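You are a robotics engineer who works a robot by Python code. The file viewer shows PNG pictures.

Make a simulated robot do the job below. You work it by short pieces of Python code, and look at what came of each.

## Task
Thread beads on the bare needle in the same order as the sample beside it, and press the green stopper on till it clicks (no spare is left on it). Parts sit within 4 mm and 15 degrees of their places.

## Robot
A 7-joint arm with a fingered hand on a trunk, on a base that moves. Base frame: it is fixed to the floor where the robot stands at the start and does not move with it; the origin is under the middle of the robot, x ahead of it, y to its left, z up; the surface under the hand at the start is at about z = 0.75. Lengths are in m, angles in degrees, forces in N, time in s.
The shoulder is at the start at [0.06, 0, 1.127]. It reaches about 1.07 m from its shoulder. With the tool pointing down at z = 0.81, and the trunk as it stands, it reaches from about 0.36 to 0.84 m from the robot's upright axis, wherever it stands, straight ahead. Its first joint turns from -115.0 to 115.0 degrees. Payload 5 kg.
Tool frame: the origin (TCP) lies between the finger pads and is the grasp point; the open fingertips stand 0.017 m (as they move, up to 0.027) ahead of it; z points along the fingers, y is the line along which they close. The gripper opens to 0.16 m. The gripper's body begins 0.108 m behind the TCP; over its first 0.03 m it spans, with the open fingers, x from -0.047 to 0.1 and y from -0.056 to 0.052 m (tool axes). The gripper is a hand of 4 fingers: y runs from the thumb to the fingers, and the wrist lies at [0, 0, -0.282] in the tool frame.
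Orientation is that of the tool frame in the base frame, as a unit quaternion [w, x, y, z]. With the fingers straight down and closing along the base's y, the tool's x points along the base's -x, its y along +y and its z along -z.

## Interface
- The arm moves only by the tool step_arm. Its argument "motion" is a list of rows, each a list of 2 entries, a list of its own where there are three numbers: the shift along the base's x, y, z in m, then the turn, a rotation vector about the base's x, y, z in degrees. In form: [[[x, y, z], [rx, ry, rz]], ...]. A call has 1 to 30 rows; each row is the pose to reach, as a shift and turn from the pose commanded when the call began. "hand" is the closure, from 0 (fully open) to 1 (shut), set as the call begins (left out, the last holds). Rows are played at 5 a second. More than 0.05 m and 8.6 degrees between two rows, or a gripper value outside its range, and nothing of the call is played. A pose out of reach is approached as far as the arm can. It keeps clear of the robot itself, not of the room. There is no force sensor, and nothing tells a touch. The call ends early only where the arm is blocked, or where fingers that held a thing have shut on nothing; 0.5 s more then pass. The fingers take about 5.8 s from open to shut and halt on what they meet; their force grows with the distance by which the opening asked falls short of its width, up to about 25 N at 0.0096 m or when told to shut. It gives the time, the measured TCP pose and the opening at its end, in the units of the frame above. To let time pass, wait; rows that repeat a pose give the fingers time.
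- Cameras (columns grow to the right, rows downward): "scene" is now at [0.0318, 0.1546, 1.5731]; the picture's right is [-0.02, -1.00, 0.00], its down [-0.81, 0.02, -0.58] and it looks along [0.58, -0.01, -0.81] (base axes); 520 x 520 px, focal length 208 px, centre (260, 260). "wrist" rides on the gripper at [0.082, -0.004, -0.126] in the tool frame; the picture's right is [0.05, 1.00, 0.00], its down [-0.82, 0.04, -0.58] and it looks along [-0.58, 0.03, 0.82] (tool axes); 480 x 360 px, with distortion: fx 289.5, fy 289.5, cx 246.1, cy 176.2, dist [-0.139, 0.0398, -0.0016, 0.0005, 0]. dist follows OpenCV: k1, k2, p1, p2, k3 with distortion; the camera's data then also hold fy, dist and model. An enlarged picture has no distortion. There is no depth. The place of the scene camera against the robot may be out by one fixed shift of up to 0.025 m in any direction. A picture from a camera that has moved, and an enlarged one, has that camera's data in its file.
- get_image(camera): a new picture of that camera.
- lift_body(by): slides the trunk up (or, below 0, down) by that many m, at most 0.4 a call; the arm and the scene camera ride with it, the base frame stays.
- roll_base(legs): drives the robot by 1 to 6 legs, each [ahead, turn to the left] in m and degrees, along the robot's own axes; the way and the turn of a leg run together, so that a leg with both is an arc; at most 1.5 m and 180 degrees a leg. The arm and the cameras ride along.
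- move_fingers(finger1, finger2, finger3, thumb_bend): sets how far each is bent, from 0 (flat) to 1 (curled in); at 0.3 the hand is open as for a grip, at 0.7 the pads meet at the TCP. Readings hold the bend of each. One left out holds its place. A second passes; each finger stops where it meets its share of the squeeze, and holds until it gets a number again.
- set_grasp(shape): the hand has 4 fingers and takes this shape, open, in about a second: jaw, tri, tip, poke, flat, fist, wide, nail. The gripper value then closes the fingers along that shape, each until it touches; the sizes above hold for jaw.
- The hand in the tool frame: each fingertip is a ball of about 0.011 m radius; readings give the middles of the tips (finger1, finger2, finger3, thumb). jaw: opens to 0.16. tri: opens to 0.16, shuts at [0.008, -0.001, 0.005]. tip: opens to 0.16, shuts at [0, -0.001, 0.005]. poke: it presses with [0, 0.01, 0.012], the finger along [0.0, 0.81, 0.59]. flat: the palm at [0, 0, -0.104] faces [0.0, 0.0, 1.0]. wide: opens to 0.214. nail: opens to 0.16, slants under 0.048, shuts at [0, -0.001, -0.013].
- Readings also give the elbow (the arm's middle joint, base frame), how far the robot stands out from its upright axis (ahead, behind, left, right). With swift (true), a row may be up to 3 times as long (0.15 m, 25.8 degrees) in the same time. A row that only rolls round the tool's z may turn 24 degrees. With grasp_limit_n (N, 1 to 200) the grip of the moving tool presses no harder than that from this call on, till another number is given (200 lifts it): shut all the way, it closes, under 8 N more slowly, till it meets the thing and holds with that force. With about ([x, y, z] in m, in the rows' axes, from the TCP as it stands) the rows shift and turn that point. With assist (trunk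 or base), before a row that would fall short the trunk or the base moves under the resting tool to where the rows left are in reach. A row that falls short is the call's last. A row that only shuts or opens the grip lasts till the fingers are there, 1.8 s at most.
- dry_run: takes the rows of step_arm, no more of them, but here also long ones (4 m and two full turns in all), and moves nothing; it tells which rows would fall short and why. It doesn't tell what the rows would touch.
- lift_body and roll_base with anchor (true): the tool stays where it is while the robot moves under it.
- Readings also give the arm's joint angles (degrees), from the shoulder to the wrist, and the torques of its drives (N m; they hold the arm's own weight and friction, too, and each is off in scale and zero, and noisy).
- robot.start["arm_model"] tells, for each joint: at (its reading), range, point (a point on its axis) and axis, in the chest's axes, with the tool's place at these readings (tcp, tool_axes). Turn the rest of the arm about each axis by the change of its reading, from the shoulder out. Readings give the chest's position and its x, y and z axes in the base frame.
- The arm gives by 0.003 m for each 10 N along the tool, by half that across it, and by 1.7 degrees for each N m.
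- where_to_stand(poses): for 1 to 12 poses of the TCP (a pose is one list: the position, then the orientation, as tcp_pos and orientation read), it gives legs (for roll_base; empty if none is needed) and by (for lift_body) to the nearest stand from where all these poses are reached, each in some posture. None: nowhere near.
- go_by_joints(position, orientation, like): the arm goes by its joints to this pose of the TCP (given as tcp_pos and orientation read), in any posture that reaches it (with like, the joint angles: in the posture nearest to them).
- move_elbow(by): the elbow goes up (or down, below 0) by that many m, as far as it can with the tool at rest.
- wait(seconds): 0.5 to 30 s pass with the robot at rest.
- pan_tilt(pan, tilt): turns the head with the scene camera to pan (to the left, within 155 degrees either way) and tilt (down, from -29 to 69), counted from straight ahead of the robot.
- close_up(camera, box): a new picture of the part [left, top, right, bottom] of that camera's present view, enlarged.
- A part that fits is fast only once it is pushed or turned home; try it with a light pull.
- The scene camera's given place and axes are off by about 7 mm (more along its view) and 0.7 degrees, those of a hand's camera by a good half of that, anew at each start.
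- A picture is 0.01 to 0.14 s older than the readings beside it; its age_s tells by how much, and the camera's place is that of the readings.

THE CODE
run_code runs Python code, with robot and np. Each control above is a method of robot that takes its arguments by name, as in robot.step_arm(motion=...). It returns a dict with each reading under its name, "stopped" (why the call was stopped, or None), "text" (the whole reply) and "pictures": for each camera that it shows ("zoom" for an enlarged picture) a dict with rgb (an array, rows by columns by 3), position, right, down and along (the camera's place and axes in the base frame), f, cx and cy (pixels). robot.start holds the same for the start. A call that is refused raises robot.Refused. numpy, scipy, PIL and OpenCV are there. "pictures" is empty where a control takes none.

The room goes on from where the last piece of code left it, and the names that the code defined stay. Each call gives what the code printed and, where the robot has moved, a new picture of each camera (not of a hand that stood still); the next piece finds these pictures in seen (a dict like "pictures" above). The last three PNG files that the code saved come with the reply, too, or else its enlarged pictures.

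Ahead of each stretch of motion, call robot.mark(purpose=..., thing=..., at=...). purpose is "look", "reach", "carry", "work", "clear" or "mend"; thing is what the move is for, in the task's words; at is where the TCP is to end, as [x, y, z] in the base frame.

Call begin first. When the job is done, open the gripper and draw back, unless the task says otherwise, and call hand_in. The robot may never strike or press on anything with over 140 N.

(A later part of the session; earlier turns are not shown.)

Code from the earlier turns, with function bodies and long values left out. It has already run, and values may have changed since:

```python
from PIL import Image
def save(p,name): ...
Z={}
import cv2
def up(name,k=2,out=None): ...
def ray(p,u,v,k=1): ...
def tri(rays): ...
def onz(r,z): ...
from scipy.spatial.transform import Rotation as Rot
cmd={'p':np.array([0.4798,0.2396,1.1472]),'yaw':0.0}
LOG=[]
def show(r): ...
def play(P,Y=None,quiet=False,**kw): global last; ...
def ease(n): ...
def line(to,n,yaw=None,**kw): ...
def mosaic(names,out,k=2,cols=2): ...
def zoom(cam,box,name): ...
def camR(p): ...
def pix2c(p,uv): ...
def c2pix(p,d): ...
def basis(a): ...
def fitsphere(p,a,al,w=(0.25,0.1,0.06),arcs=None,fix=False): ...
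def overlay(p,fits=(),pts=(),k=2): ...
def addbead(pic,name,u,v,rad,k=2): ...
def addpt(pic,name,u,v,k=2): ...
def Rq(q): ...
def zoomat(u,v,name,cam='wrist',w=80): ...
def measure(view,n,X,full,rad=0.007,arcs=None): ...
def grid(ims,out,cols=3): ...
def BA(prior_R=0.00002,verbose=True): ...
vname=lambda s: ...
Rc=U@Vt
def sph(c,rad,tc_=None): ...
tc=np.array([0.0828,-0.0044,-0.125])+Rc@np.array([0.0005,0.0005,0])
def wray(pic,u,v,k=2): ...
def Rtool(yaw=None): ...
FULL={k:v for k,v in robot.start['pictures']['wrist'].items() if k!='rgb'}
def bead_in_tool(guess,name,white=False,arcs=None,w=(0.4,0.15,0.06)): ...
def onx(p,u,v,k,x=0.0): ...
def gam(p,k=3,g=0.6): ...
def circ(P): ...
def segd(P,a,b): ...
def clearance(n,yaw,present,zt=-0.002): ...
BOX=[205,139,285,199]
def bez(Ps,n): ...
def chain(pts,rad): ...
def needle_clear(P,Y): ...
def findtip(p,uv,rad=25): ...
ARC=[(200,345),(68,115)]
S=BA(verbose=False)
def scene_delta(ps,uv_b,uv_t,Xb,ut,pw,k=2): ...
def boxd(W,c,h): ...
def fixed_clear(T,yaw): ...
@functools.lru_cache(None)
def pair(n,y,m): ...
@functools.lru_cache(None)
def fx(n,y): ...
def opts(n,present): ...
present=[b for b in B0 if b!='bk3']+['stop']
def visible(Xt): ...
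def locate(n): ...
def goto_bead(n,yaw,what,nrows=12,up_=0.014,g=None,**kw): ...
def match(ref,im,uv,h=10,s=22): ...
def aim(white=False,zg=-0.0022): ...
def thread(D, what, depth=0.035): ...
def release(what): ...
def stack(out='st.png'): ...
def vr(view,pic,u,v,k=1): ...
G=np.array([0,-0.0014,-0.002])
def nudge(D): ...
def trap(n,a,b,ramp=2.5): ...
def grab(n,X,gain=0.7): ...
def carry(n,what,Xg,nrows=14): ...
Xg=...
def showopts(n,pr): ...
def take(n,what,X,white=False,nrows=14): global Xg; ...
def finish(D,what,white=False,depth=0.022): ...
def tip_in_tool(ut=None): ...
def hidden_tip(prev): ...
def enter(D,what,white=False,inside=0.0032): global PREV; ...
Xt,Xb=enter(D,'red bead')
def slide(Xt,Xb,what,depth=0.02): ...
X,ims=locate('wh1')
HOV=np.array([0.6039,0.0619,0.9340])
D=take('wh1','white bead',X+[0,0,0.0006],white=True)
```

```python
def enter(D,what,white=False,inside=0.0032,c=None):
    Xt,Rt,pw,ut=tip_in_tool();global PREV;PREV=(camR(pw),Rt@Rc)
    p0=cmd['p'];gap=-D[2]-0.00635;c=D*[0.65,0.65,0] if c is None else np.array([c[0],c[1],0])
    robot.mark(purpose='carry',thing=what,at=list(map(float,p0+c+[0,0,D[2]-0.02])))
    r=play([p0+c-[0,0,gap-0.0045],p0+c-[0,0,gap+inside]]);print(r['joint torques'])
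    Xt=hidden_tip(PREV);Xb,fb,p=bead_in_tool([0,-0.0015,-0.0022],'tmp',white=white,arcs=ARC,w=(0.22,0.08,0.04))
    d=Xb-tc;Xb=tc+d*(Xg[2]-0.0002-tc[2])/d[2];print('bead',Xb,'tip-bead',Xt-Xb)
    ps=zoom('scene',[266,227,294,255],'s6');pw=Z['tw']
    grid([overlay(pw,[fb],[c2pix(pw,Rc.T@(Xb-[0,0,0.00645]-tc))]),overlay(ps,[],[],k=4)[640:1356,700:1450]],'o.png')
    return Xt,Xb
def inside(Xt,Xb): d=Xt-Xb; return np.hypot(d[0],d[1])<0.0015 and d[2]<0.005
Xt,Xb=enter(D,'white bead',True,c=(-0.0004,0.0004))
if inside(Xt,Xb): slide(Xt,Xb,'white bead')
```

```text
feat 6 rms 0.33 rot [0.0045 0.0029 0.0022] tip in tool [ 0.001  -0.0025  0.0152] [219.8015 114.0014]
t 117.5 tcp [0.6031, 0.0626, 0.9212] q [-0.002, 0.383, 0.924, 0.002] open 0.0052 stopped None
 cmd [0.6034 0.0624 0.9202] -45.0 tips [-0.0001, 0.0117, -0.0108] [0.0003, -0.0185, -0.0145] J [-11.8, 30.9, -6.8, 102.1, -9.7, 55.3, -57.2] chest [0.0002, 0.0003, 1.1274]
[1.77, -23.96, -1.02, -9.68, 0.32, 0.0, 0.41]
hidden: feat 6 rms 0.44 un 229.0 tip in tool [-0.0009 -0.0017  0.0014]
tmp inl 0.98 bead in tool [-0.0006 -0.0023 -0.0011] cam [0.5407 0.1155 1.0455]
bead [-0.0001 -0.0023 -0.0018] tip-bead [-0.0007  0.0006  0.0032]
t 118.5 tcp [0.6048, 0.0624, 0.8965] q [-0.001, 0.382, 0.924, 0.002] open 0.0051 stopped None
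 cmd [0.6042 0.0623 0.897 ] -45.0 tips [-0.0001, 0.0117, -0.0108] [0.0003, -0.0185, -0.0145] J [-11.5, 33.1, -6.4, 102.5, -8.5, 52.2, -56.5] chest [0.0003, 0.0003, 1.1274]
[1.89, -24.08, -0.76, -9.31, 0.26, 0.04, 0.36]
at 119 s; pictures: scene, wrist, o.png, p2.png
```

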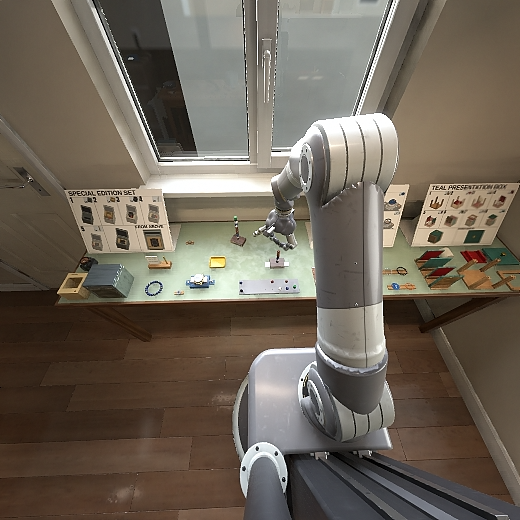

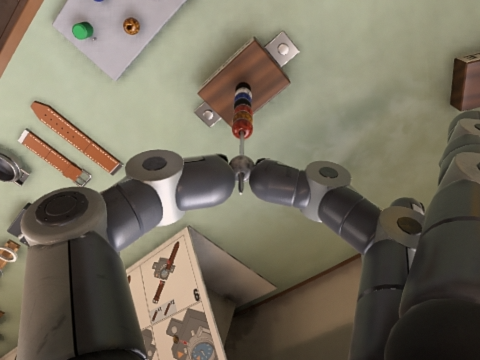

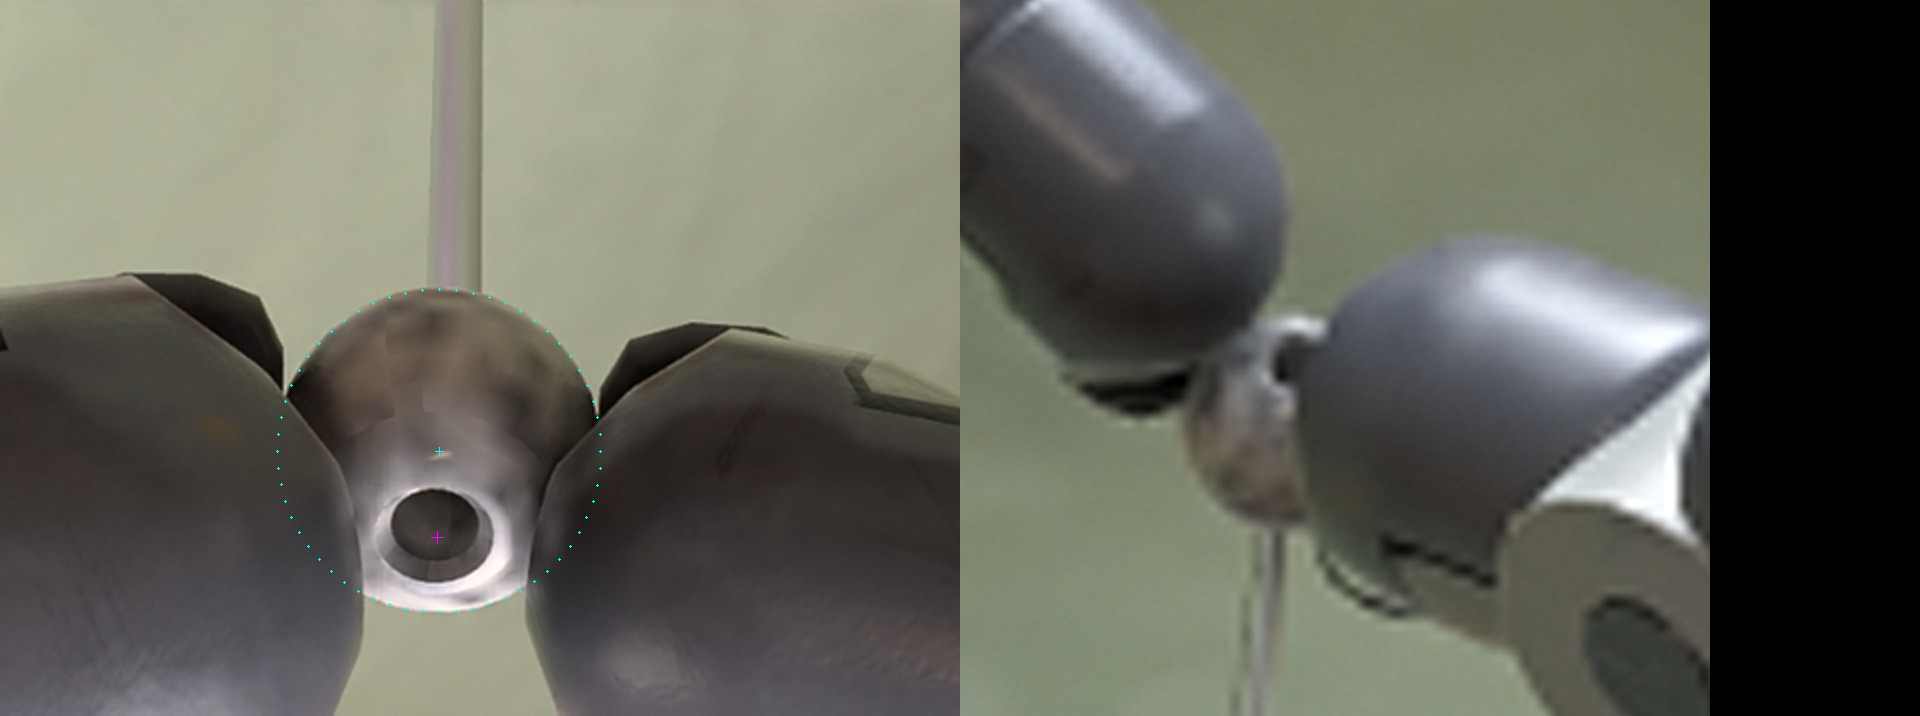

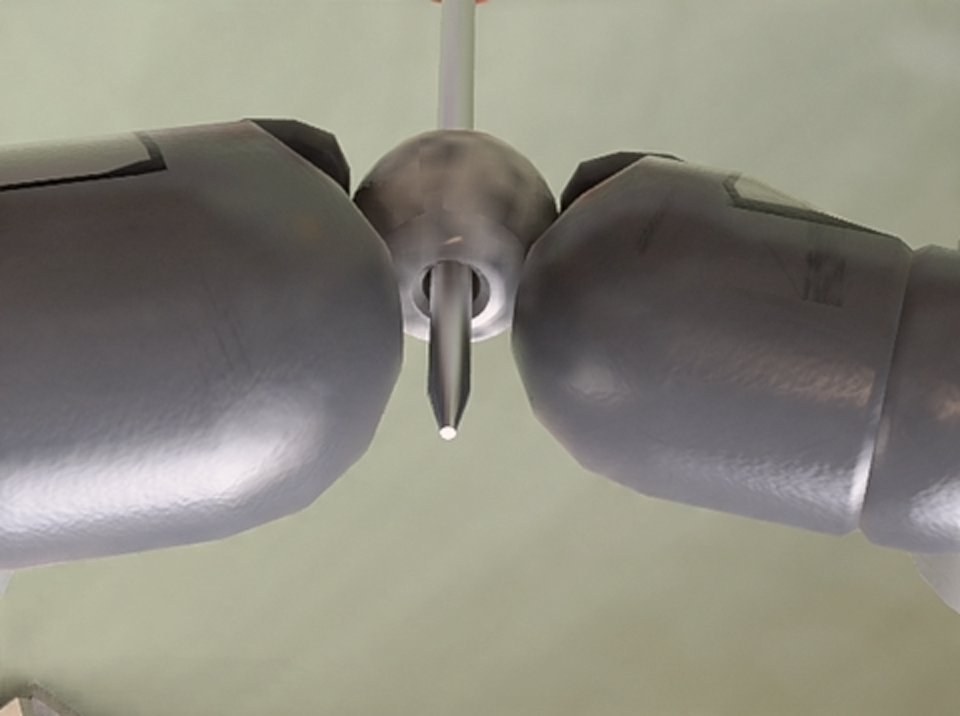

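```python
OFF=np.array([0.0020,0.0005,-0.0002])
release('white bead')
r=goto_bead('blue1',-45,'blue bead',nrows=13)
X,ims=locate('blue1');grid(ims,'p1.png',4)
```

```text
needle clearance [ -5.  -2.   8.  27.  50.  72.  84.  96. 107. 109. 108. 106. 106.] dyaw 0.0
t 123.0 tcp [0.5, 0.2312, 0.7747] q [-0.002, 0.382, 0.924, 0.0] open 0.0206 stopped None
 cmd [0.5005 0.2316 0.7753] -45.0 tips [0.0002, 0.0208, -0.0112] [0.0002, -0.0235, -0.0144] J [-31.3, 41.5, -4.3, 112.0, -1.4, 31.1, -30.7] chest [0.0004, 0.0005, 1.1267]
locate blue1 ['blue1', 'bk1'] pose err [-0.0003 -0.0008 -0.0006 -0.0002  0.0011  0.0004] rms 0.44 X [ 0.0003 -0.0005  0.0114]
at 123 s; pictures: scene, wrist, p1.png
```

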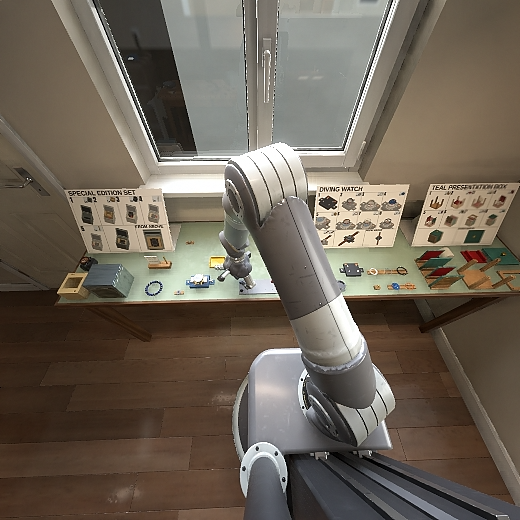

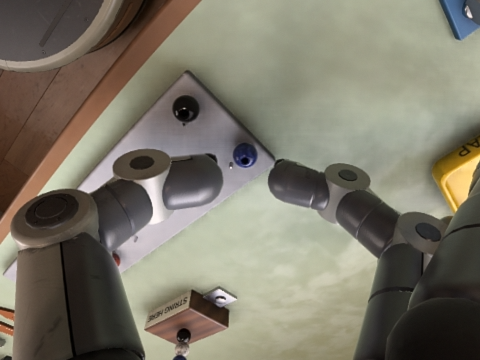

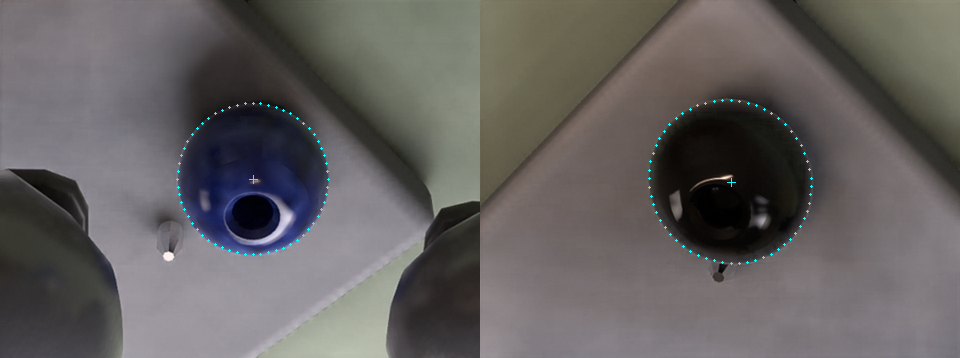

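```python
def fullray(view,u,v):
    K=np.array([[289.5,0,246.1],[0,289.5,176.2],[0,0,1]]);q=cv2.undistortPoints(np.array([[[u,v]]],float),K,FULL['dist'])[0,0]
    c,R,_=S['cam'][view];d=R@np.r_[q,1];return c,d/np.linalg.norm(d)
for uv in [(698,254),(799,258),(793,335),(692,330)]: print('dish',onz(fullray('w',uv[0]/2.5-.3,uv[1]/2.5-.3),0.764))
for uv in [(775,135),(770,168),(797,203),(810,113)]: print('vise',onz(fullray('w',uv[0]/2.5-.3,uv[1]/2.5-.3),0.757))
for y in (-45,-55,-60,-65,-70,-100,-110,-120,-130,-25,-15,-10,0):
    T=np.r_[S['blue1'][:2],0.7615];print(y,[np.round((T+Rtool(y)@[x,yy,0])[:2],3) for x in (0.03,-0.03) for yy in (0.125,0.1)],np.round(pair('blue1',y,'bk1'),1))
for y in (-45,-55,-65,-75,-35,-25):
    T=np.r_[S['bk1'][:2],0.7615];print('bk1',y,[np.round((T+Rtool(y)@[x,yy,0])[:2],3) for x in (0.03,-0.03) for yy in (0.125,0.1)])
Image.fromarray(gam(zoom('scene',[180,235,260,315],'tmp'),2,0.9)).save('p1.png')
```

```text
dish [0.5847 0.3045 0.764 ]
dish [0.5828 0.3799 0.764 ]
dish [0.6464 0.3873 0.764 ]
dish [0.6469 0.3069 0.764 ]
vise [0.4976 0.349  0.757 ]
vise [0.5204 0.3491 0.757 ]
vise [0.5439 0.3728 0.757 ]
vise [0.4812 0.3707 0.757 ]
-45 [array([0.565, 0.34 ]), array([0.547, 0.322]), array([0.607, 0.297]), array([0.589, 0.28 ])] [ 8.9  7.4 93.9]
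-55 [array([0.583, 0.326]), array([0.562, 0.312]), array([0.617, 0.277]), array([0.597, 0.263])] [ 4.5  1.9 97.7]
-60 [array([0.591, 0.319]), array([0.569, 0.306]), array([0.621, 0.267]), array([0.599, 0.254])] [ 2.3  0.1 99.3]
-65 [array([0.598, 0.31 ]), array([0.575, 0.3  ]), array([0.623, 0.256]), array([0.601, 0.245])] [  0.3  -1.1 100.8]
-70 [array([0.605, 0.301]), array([0.581, 0.292]), array([0.625, 0.245]), array([0.602, 0.236])] [ -1.5  -1.1 102.2]
-100 [array([0.626, 0.238]), array([0.601, 0.242]), array([0.615, 0.179]), array([0.591, 0.183])] [ -1.1  -1.1 101.9]
-110 [array([0.625, 0.216]), array([0.602, 0.224]), array([0.605, 0.159]), array([0.581, 0.168])] [ 2.9  0.2 98.9]
-120 [array([0.621, 0.194]), array([0.599, 0.206]), array([0.591, 0.142]), array([0.569, 0.154])] [ 7.3  5.3 95.4]
-130 [array([0.613, 0.173]), array([0.593, 0.189]), array([0.574, 0.127]), array([0.555, 0.143])] [11.5 10.9 91.3]
-25 [array([0.523, 0.356]), array([0.513, 0.333]), array([0.577, 0.331]), array([0.567, 0.308])] [16.6 18.2 84.6]
-15 [array([0.501, 0.359]), array([0.494, 0.334]), array([0.559, 0.343]), array([0.552, 0.319])] [19.5 23.3 79.1]
-10 [array([0.49 , 0.358]), array([0.485, 0.334]), array([0.549, 0.348]), array([0.544, 0.323])] [20.8 25.8 76.3]
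0 [array([0.467, 0.355]), array([0.467, 0.33 ]), array([0.527, 0.355]), array([0.527, 0.33 ])] [23.4 30.7 70.4]
bk1 -45 [array([0.525, 0.336]), array([0.507, 0.318]), array([0.567, 0.293]), array([0.55 , 0.276])]
bk1 -55 [array([0.543, 0.322]), array([0.522, 0.308]), array([0.577, 0.273]), array([0.557, 0.259])]
bk1 -65 [array([0.558, 0.306]), array([0.536, 0.296]), array([0.584, 0.252]), array([0.561, 0.241])]
bk1 -75 [array([0.571, 0.287]), array([0.547, 0.281]), array([0.586, 0.23 ]), array([0.562, 0.223])]
bk1 -35 [array([0.505, 0.346]), array([0.49 , 0.325]), array([0.554, 0.311]), array([0.54 , 0.291])]
bk1 -25 [array([0.483, 0.352]), array([0.473, 0.329]), array([0.538, 0.327]), array([0.527, 0.304])]
at 123 s; pictures: p1.png
```

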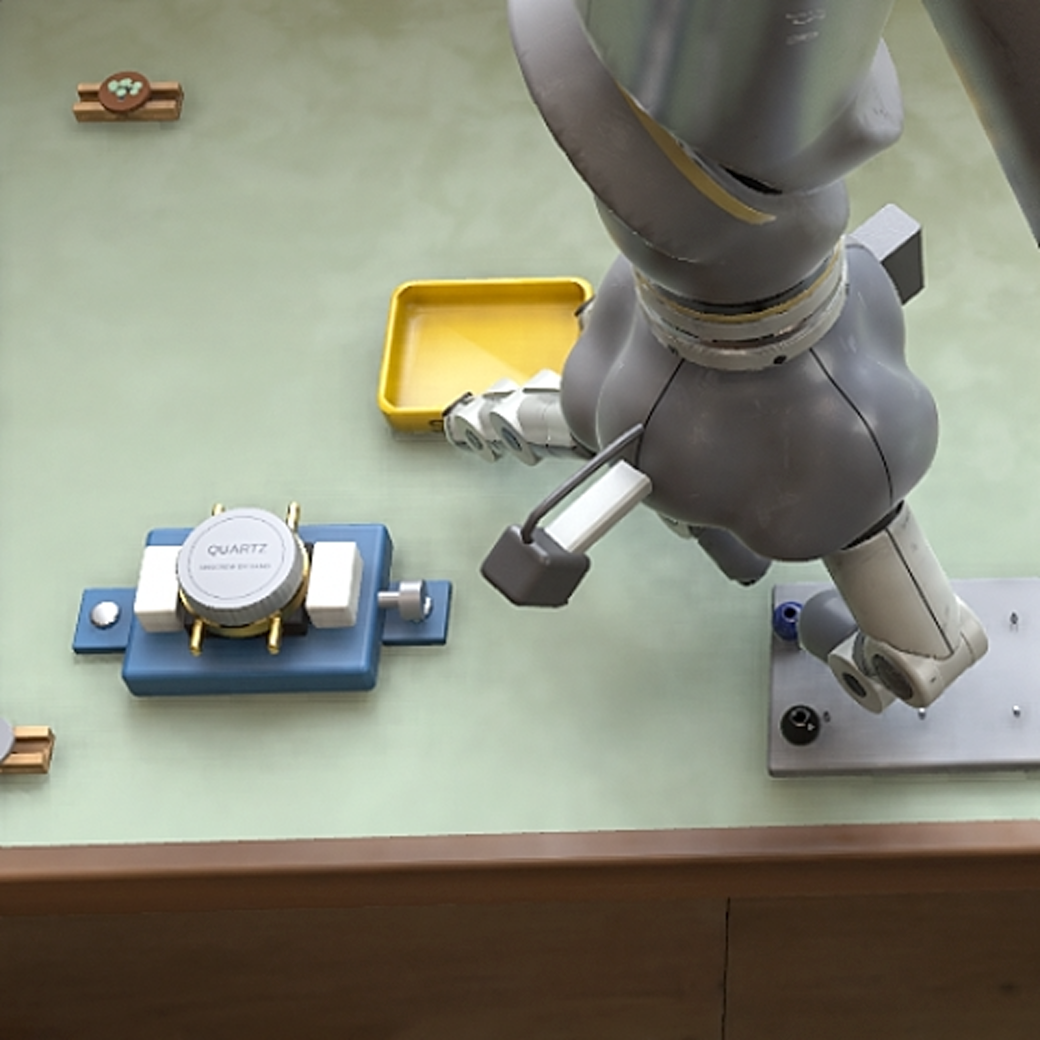

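```python
def grab(n,X,gain=0.7,yaw=None):
    r=line(cmd['p']+Rtool()@((X-G)*[gain,gain,1]),3,quiet=True,yaw=yaw)
    X2,ims=locate(n); i1=gam(zoom('wrist',BOX,'g0'),2,0.7)
    e=abs(X2-G)
    if e[0]>0.0012 or e[1]>0.0013 or e[2]>0.0012 or r['stopped']:
        print('not closing',X2); grid([i1],'o.png'); return None
    r=play([cmd['p']],hand=1.0,grasp_limit_n=5); print(r['fingertips'])
    i2=gam(zoom('wrist',BOX,'g1'),2,0.7); grid([i1,i2],'o.png'); return X2
Xg=grab('blue1',X+[0,0,0.0002],yaw=-48)
```

```text
locate blue1 ['blue1', 'bk1'] pose err [-0.0001 -0.0005 -0.0001 -0.      0.0005  0.0022] rms 0.29 X [ 0.     -0.0016 -0.0017]
t 125.6 tcp [0.5001, 0.2316, 0.7634] q [-0.002, 0.407, 0.913, -0.001] open 0.0032 stopped None
 cmd [0.5007 0.2321 0.7617] -48.0 tips [0.0005, 0.0107, -0.0112] [0.0004, -0.0181, -0.0137] J [-31.7, 43.3, -4.7, 111.4, 0.0, 29.8, -28.3] chest [0.0002, 0.0004, 1.1267]
[[0.0299, 0.1118, -0.0036], [0.0005, 0.0107, -0.0112], [-0.0296, 0.1107, -0.0042], [0.0004, -0.0181, -0.0137]]
at 126 s; pictures: scene, wrist, o.png
```

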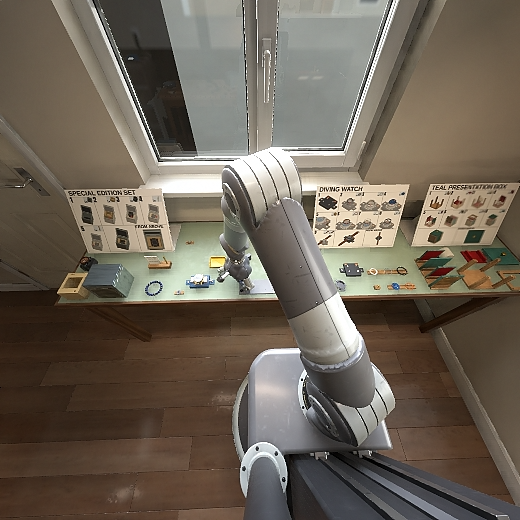

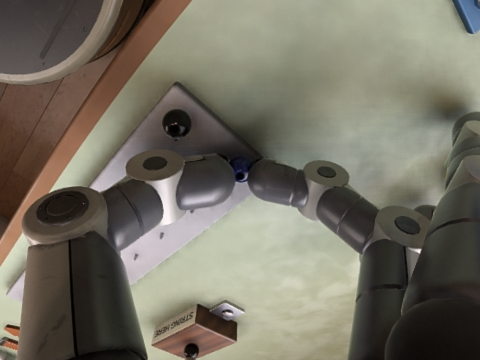

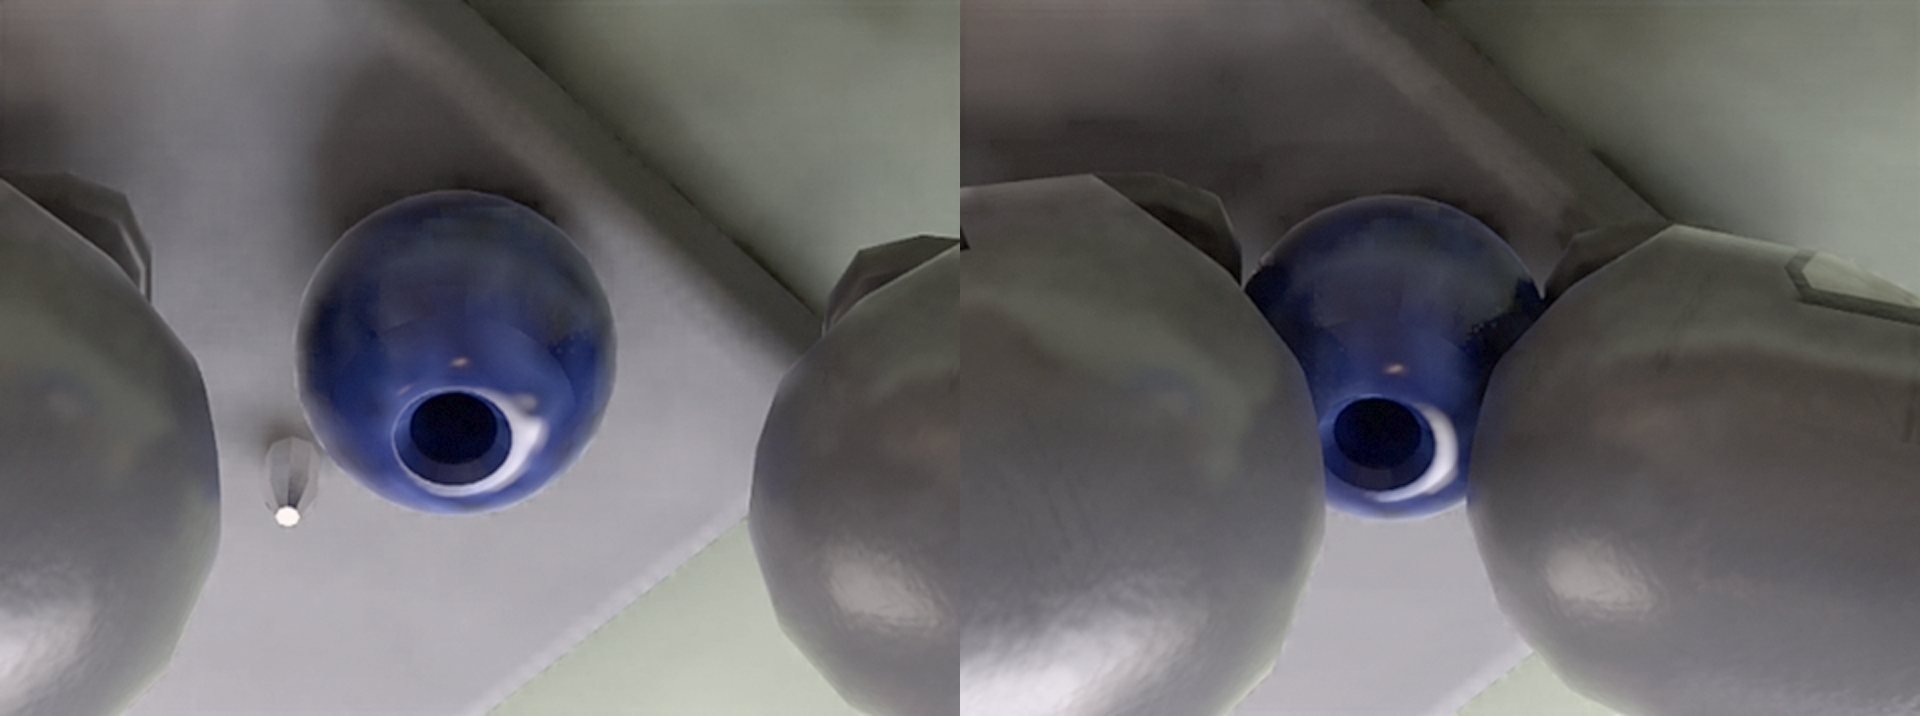

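```python
r=carry('blue1','blue bead',np.array([-0.0003,0,0]),15);D=aim(False,Xg[2])
```

```text
needle clearance [103. 104. 106. 112. 122. 134. 139. 126. 101.  77.  55.  37.  26.  19.  16.] 0.3157894736842124
t 128.9 tcp [0.6053, 0.0632, 0.9336] q [0.002, 0.384, 0.923, -0.001] open 0.0027 stopped None
 cmd [0.6038 0.062  0.934 ] -45.0 tips [0.0005, 0.0107, -0.0112] [0.0004, -0.0181, -0.0137] J [-14.2, 29.9, -9.6, 101.5, -9.1, 57.2, -58.3] chest [0.0003, 0.0003, 1.1271]
feat 6 rms 0.33 rot [-0.0008  0.     -0.0022] tip in tool [ 0.0004 -0.0032  0.0145] [212.7655 123.0954]
tmp inl 0.95 bead in tool [ 0.0002 -0.0026 -0.0024] cam [0.5426 0.1168 1.0582]
bead [ 0.     -0.0026 -0.0021] delta [-0.0006 -0.0002 -0.0166]
at 129 s; pictures: scene, wrist, o.png
```

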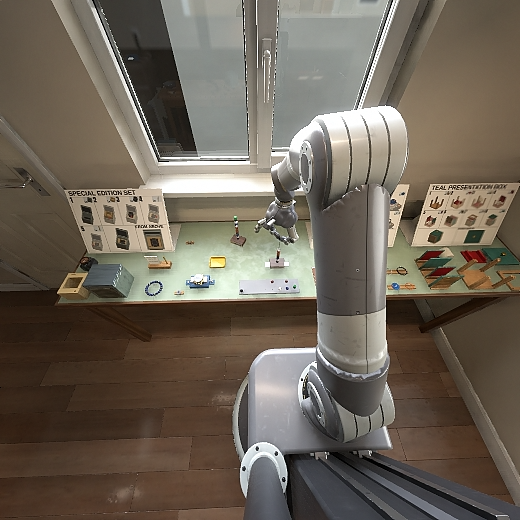

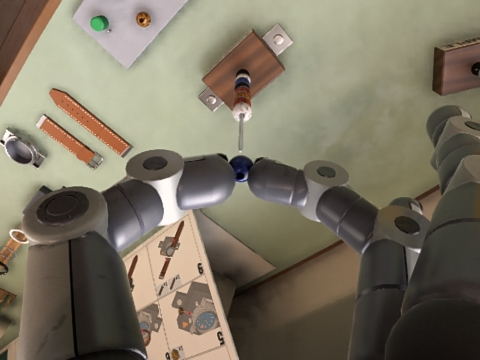

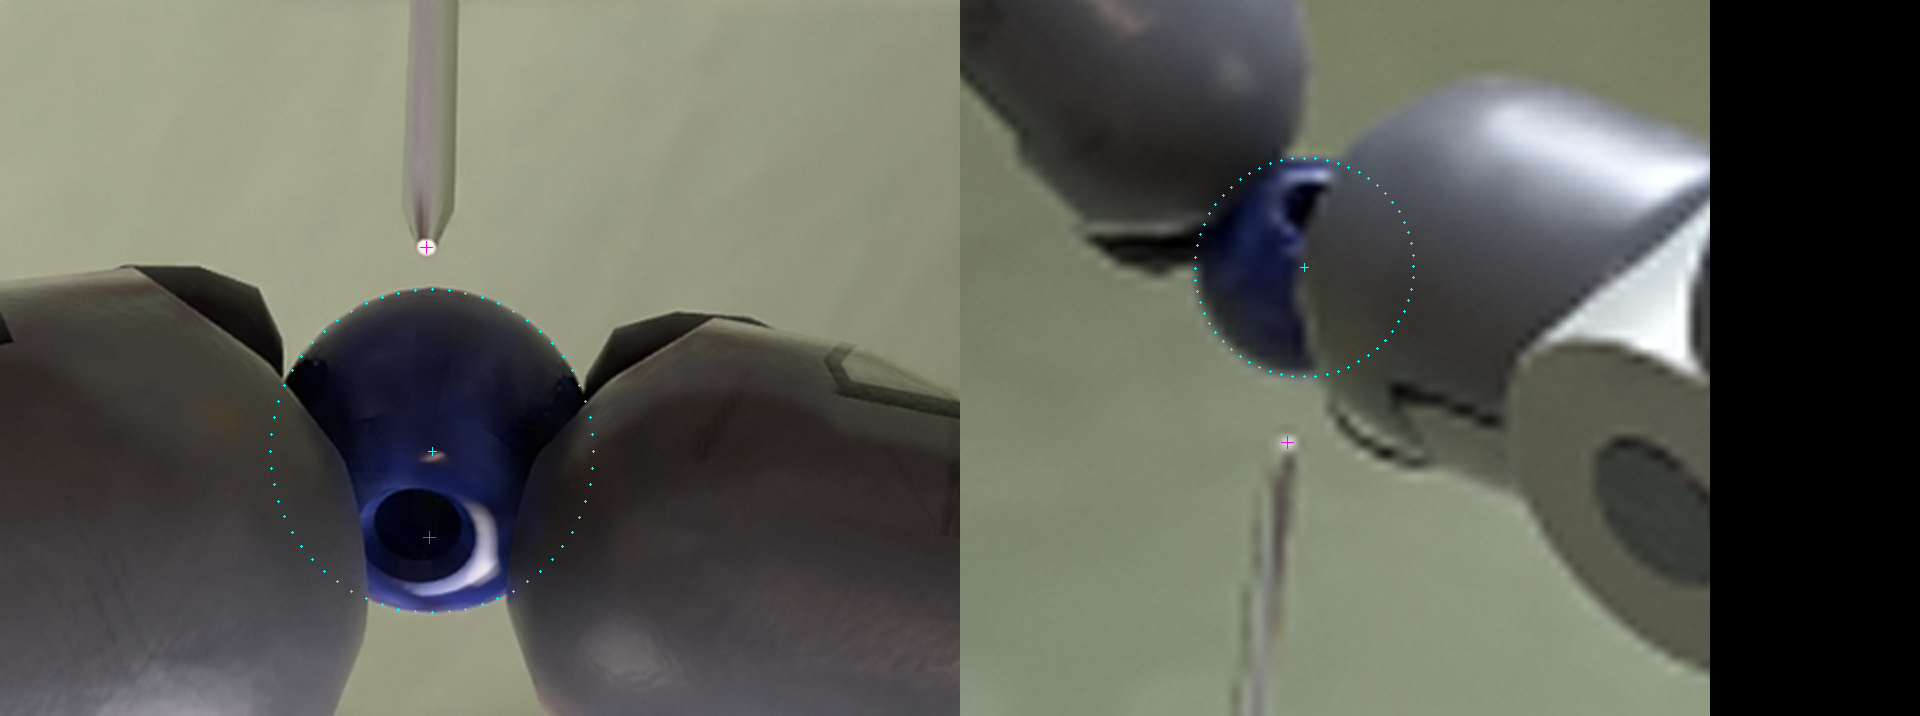

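```python
Xt,Xb=enter(D,'blue bead',False,c=(-0.0004,-0.0002))
if inside(Xt,Xb+[0,0.0004,0]): slide(Xt,Xb,'blue bead',0.018)
```

```text
feat 6 rms 0.33 rot [-0.0008  0.     -0.0022] tip in tool [ 0.0004 -0.0032  0.0145] [212.7537 123.0874]
t 129.7 tcp [0.603, 0.0621, 0.9202] q [0.002, 0.384, 0.923, -0.001] open 0.0027 stopped None
 cmd [0.6034 0.0618 0.9206] -45.0 tips [0.0005, 0.0107, -0.0112] [0.0004, -0.0181, -0.0137] J [-14.0, 30.8, -9.4, 102.2, -8.3, 55.3, -57.9] chest [0.0005, 0.0004, 1.1271]
[2.1, -24.76, -1.01, -9.79, 0.27, -0.03, 0.38]
hidden: feat 6 rms 0.51 un 230.5 tip in tool [-0.0001 -0.0016  0.0023]
tmp inl 0.94 bead in tool [ 0.0002 -0.0026 -0.0024] cam [0.5415 0.1153 1.0459]
bead [-0.0001 -0.0026 -0.0019] tip-bead [0.0001 0.001  0.0042]
t 130.7 tcp [0.6056, 0.0619, 0.8988] q [0.002, 0.384, 0.923, -0.001] open 0.0027 stopped None
 cmd [0.6039 0.0624 0.8984] -45.0 tips [0.0002, 0.0114, -0.0102] [-0.0007, -0.0164, -0.0128] J [-13.7, 32.8, -9.0, 102.6, -7.2, 52.4, -57.2] chest [0.0006, 0.0003, 1.1271]
[1.67, -25.02, -0.83, -8.59, 0.29, 0.14, 0.37]
at 131 s; pictures: scene, wrist, o.png, p2.png
```

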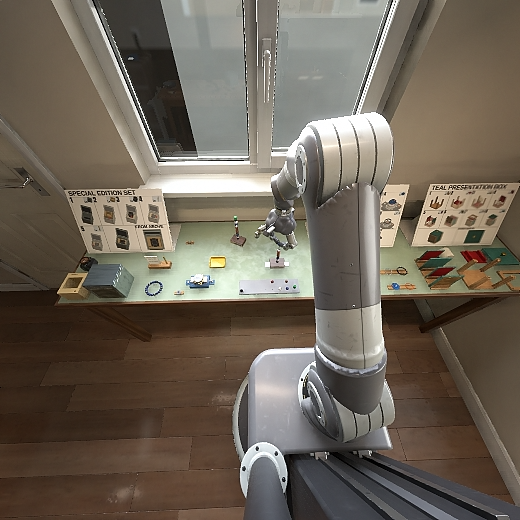

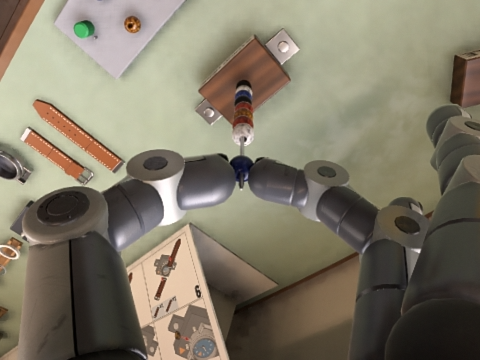

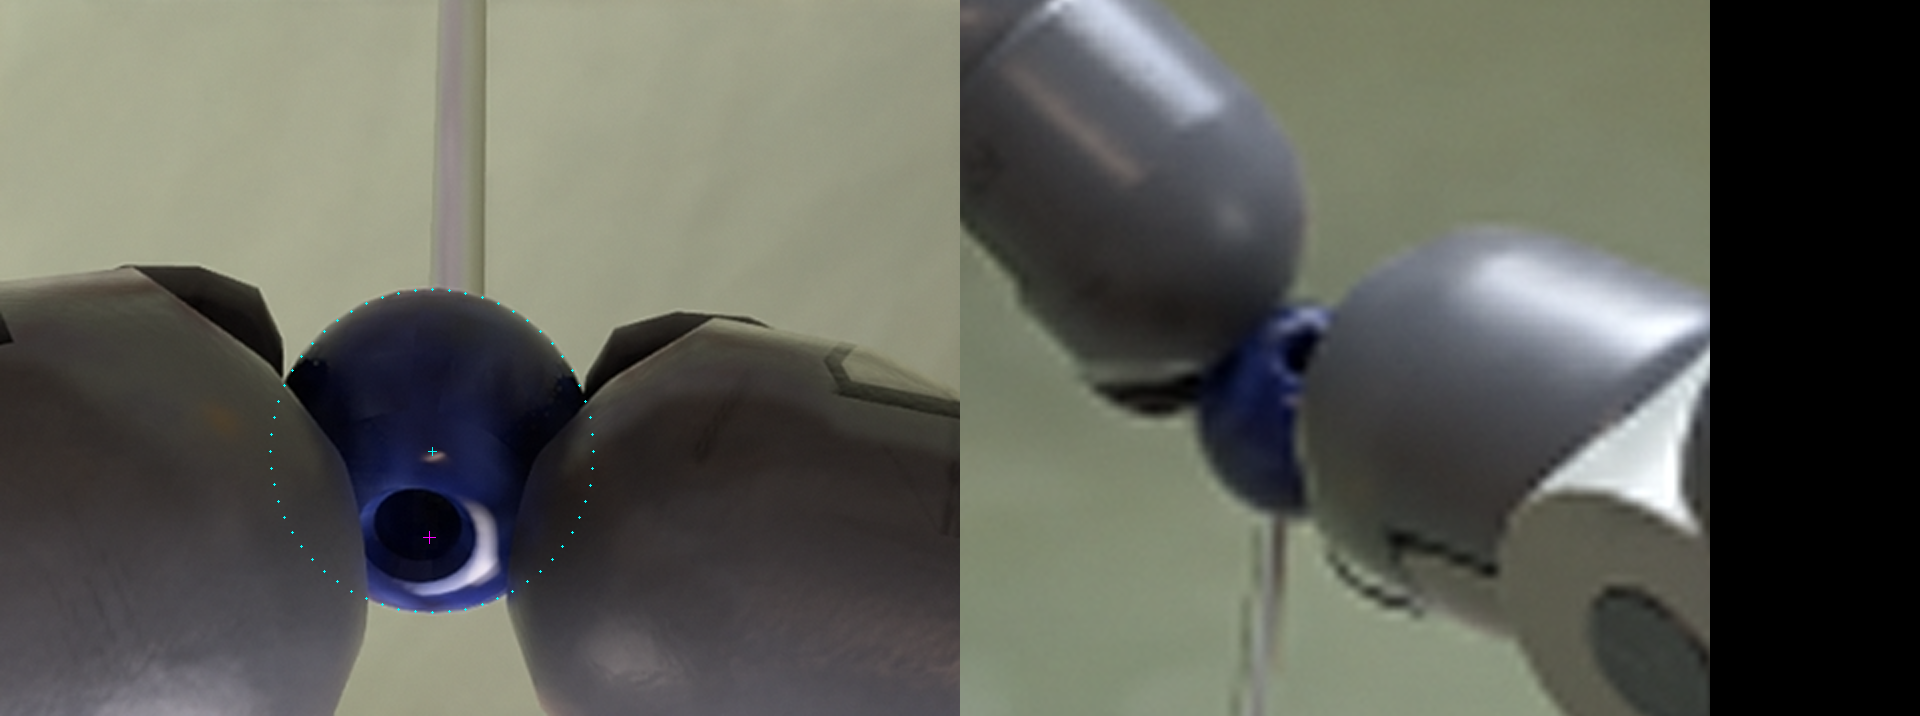

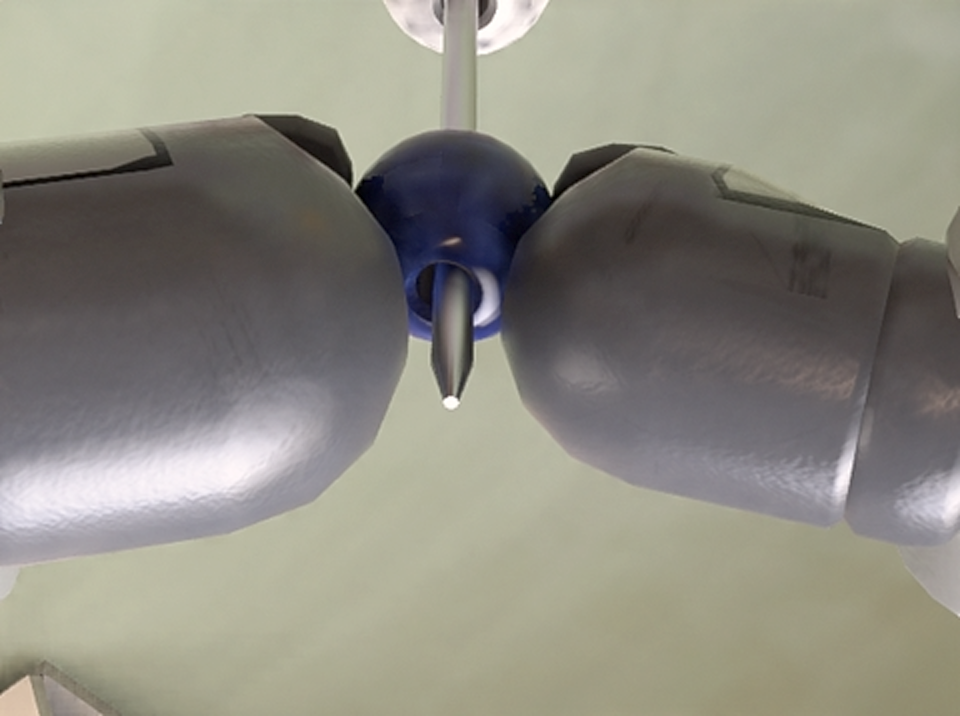

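```python
cmd['tilt']=0.0
def Rtool(yaw=None,tilt=None):
    if yaw is None: yaw=cmd['yaw'];tilt=cmd['tilt'] if tilt is None else tilt
    return Rot.from_euler('z',yaw,degrees=True).as_matrix()@np.diag([-1.,1,-1])@Rot.from_euler('x',-(tilt or 0),degrees=True).as_matrix()
def play(P,Y=None,quiet=False,tilt=None,**kw):
    P=np.array(P)
    if Y is None: Y=[cmd['yaw']]*len(P)
    Tl=cmd['tilt']+((cmd['tilt'] if tilt is None else tilt)-cmd['tilt'])*(trap(len(P),2,len(P)-1) if len(P)>6 else ease(len(P)))
    rows=[[list(map(float,p-cmd['p'])),list(map(float,np.round(Rot.from_matrix(Rtool(y,t)@Rtool().T).as_rotvec(degrees=True),6)))] for p,y,t in zip(P,Y,Tl)]
    r=robot.step_arm(motion=rows,**kw)
    cmd['p']=P[-1].copy();cmd['yaw']=Y[-1];cmd['tilt']=Tl[-1]
    global last; last=r
    LOG.append((dict(p=cmd['p'].copy(),yaw=cmd['yaw']),r))
    if not quiet or r['stopped']: show(r)
    return r
print(Rtool(-42,2)[:,1])
release('blue bead')
r=goto_bead('wh3',-42,'white bead',tilt=2.0)
X,ims=locate('wh3');grid(ims,'p1.png',4)
```

```text
[0.6687 0.7427 0.0349]
needle clearance [-4. -2. 10. 28. 45. 45. 45. 50. 54. 56. 57. 57.] dyaw 0.5251373905963774
t 135.1 tcp [0.4661, 0.0601, 0.7744] q [0.005, 0.359, 0.933, 0.019] open 0.0201 stopped None
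 cmd [0.4657 0.0591 0.7753] -42.0 tips [0.0003, 0.0205, -0.0109] [0.0, -0.0238, -0.014] J [-9.6, 34.8, -2.3, 128.9, 6.6, 17.3, -55.1] chest [0.0004, 0.0004, 1.1267]
locate wh3 ['wh3', 'amb2'] pose err [-0.      0.0007 -0.0015 -0.0004 -0.0006 -0.0003] rms 0.46 X [-0.0006 -0.0023  0.0104]
at 135 s; pictures: scene, wrist, p1.png
```

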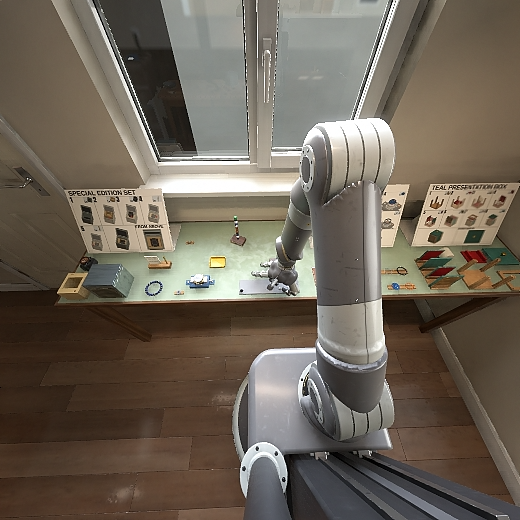

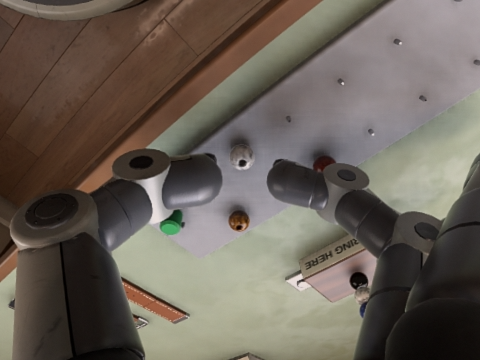

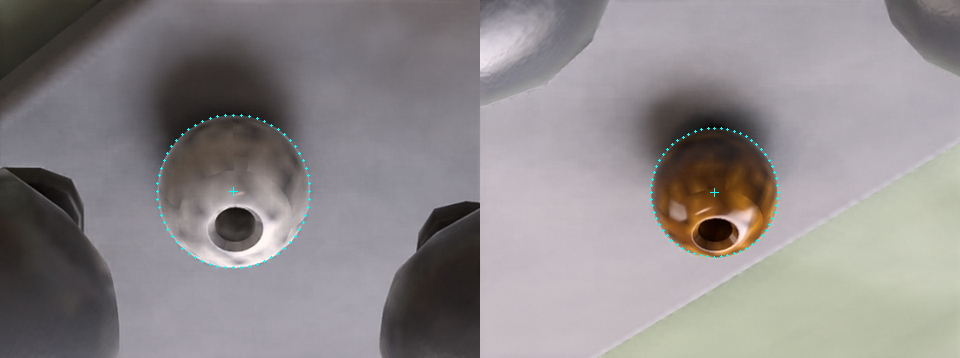

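```python
G=np.array([0,-0.0016,-0.002])
Xg=grab('wh3',X+[0,0,0.0005])
```

```text
locate wh3 ['wh3', 'amb2'] pose err [ 0.0005  0.0001 -0.0008 -0.0007 -0.0008 -0.0001] rms 0.38 X [ 0.0007 -0.0017 -0.0018]
t 137.4 tcp [0.4663, 0.0588, 0.7624] q [0.007, 0.358, 0.933, 0.018] open 0.0055 stopped None
 cmd [0.4659 0.0588 0.7624] -42.0 tips [-0.0001, 0.0122, -0.0124] [-0.0003, -0.0181, -0.0139] J [-8.9, 36.7, -1.8, 128.4, 7.1, 15.6, -54.9] chest [0.0003, 0.0003, 1.1267]
[[0.0301, 0.1163, -0.0073], [-0.0001, 0.0122, -0.0124], [-0.0296, 0.1157, -0.0079], [-0.0003, -0.0181, -0.0139]]
at 137 s; pictures: scene, wrist, o.png
```

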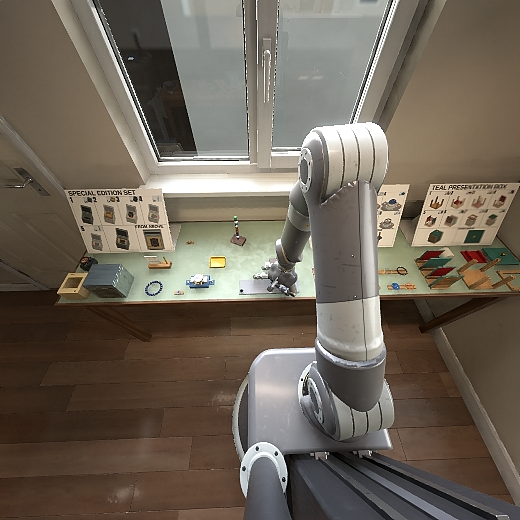

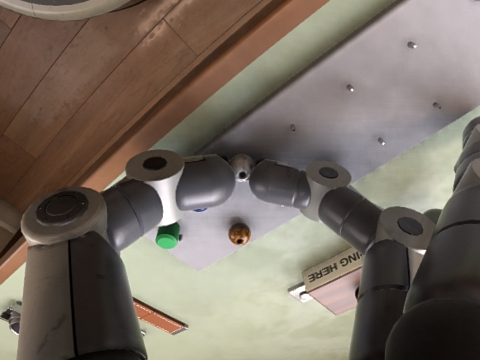

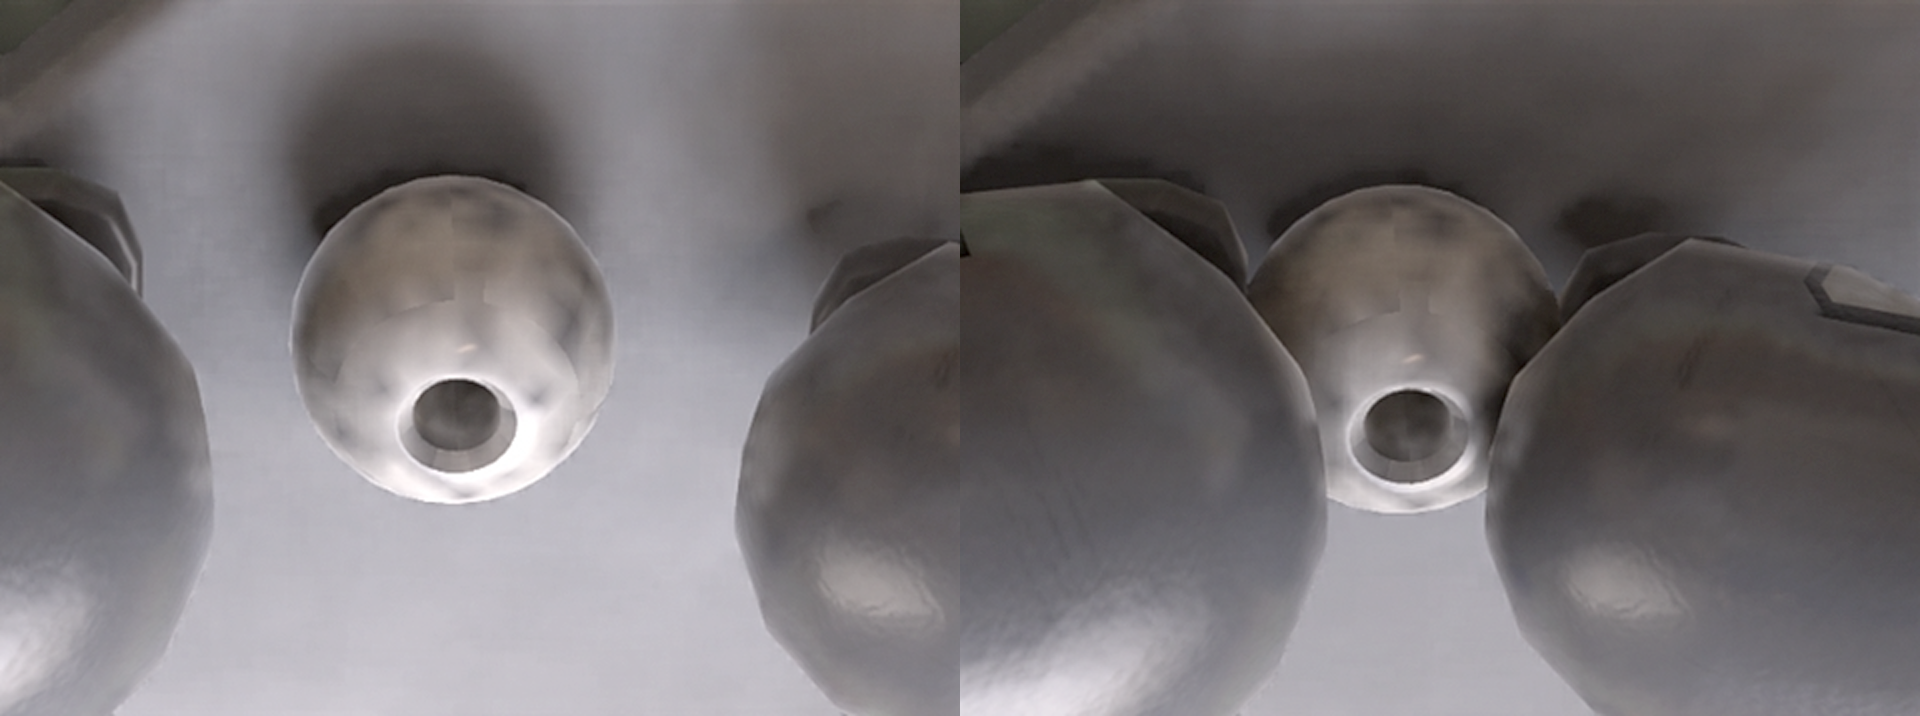

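```python
def carry(n,what,Xg,nrows=14,dz=0.0):
    p0=cmd['p'];hov=HOV-Rtool(-45)@[Xg[0]+0.0002,0,0]+[0,0,dz]
    u=(hov-p0)*[1,1,0];u/=np.linalg.norm(u)
    P=bez([p0,p0+[0,0,0.13],np.r_[(p0+0.02*u)[:2],0.975+dz],hov-0.015*u+[0,0,0.028],hov],nrows)
    Y=cmd['yaw']+(-45-cmd['yaw'])*trap(nrows,2.5,nrows-0.5)
    cl=needle_clear(P,Y);print('needle clearance',cl,abs(np.diff(Y)).max());assert cl.min()>10
    robot.mark(purpose='carry',thing=what,at=list(map(float,hov)))
    r=play(P,Y,tilt=0.0);present.remove(n);return r
HOV=np.array([0.6037,0.0620,0.9345])
r=carry('wh3','white bead',np.array([0.0003,0,0]));D=aim(True,-0.002)
```

```text
needle clearance [57. 57. 56. 55. 52. 48. 41. 38. 41. 47. 35. 27. 20. 16.] 0.3529411764705941
t 140.6 tcp [0.605, 0.0624, 0.9347] q [0.0, 0.382, 0.924, 0.0] open 0.0051 stopped None
 cmd [0.6041 0.0616 0.9345] -45.0 tips [0.0003, 0.0114, -0.0106] [-0.0003, -0.0181, -0.0139] J [-14.1, 29.7, -9.8, 101.5, -8.9, 57.6, -58.9] chest [0.0001, 0.0003, 1.1267]
feat 6 rms 0.22 rot [0.0018 0.0023 0.0001] tip in tool [ 0.0001 -0.0018  0.0162] [226.8592 117.3776]
tmp inl 0.97 bead in tool [ 0.0002 -0.0023 -0.0017] cam [0.5426 0.116  1.0616]
bead [ 0.0004 -0.0023 -0.0021] delta [ 0.0006  0.0001 -0.0183]
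at 141 s; pictures: scene, wrist, o.png
```

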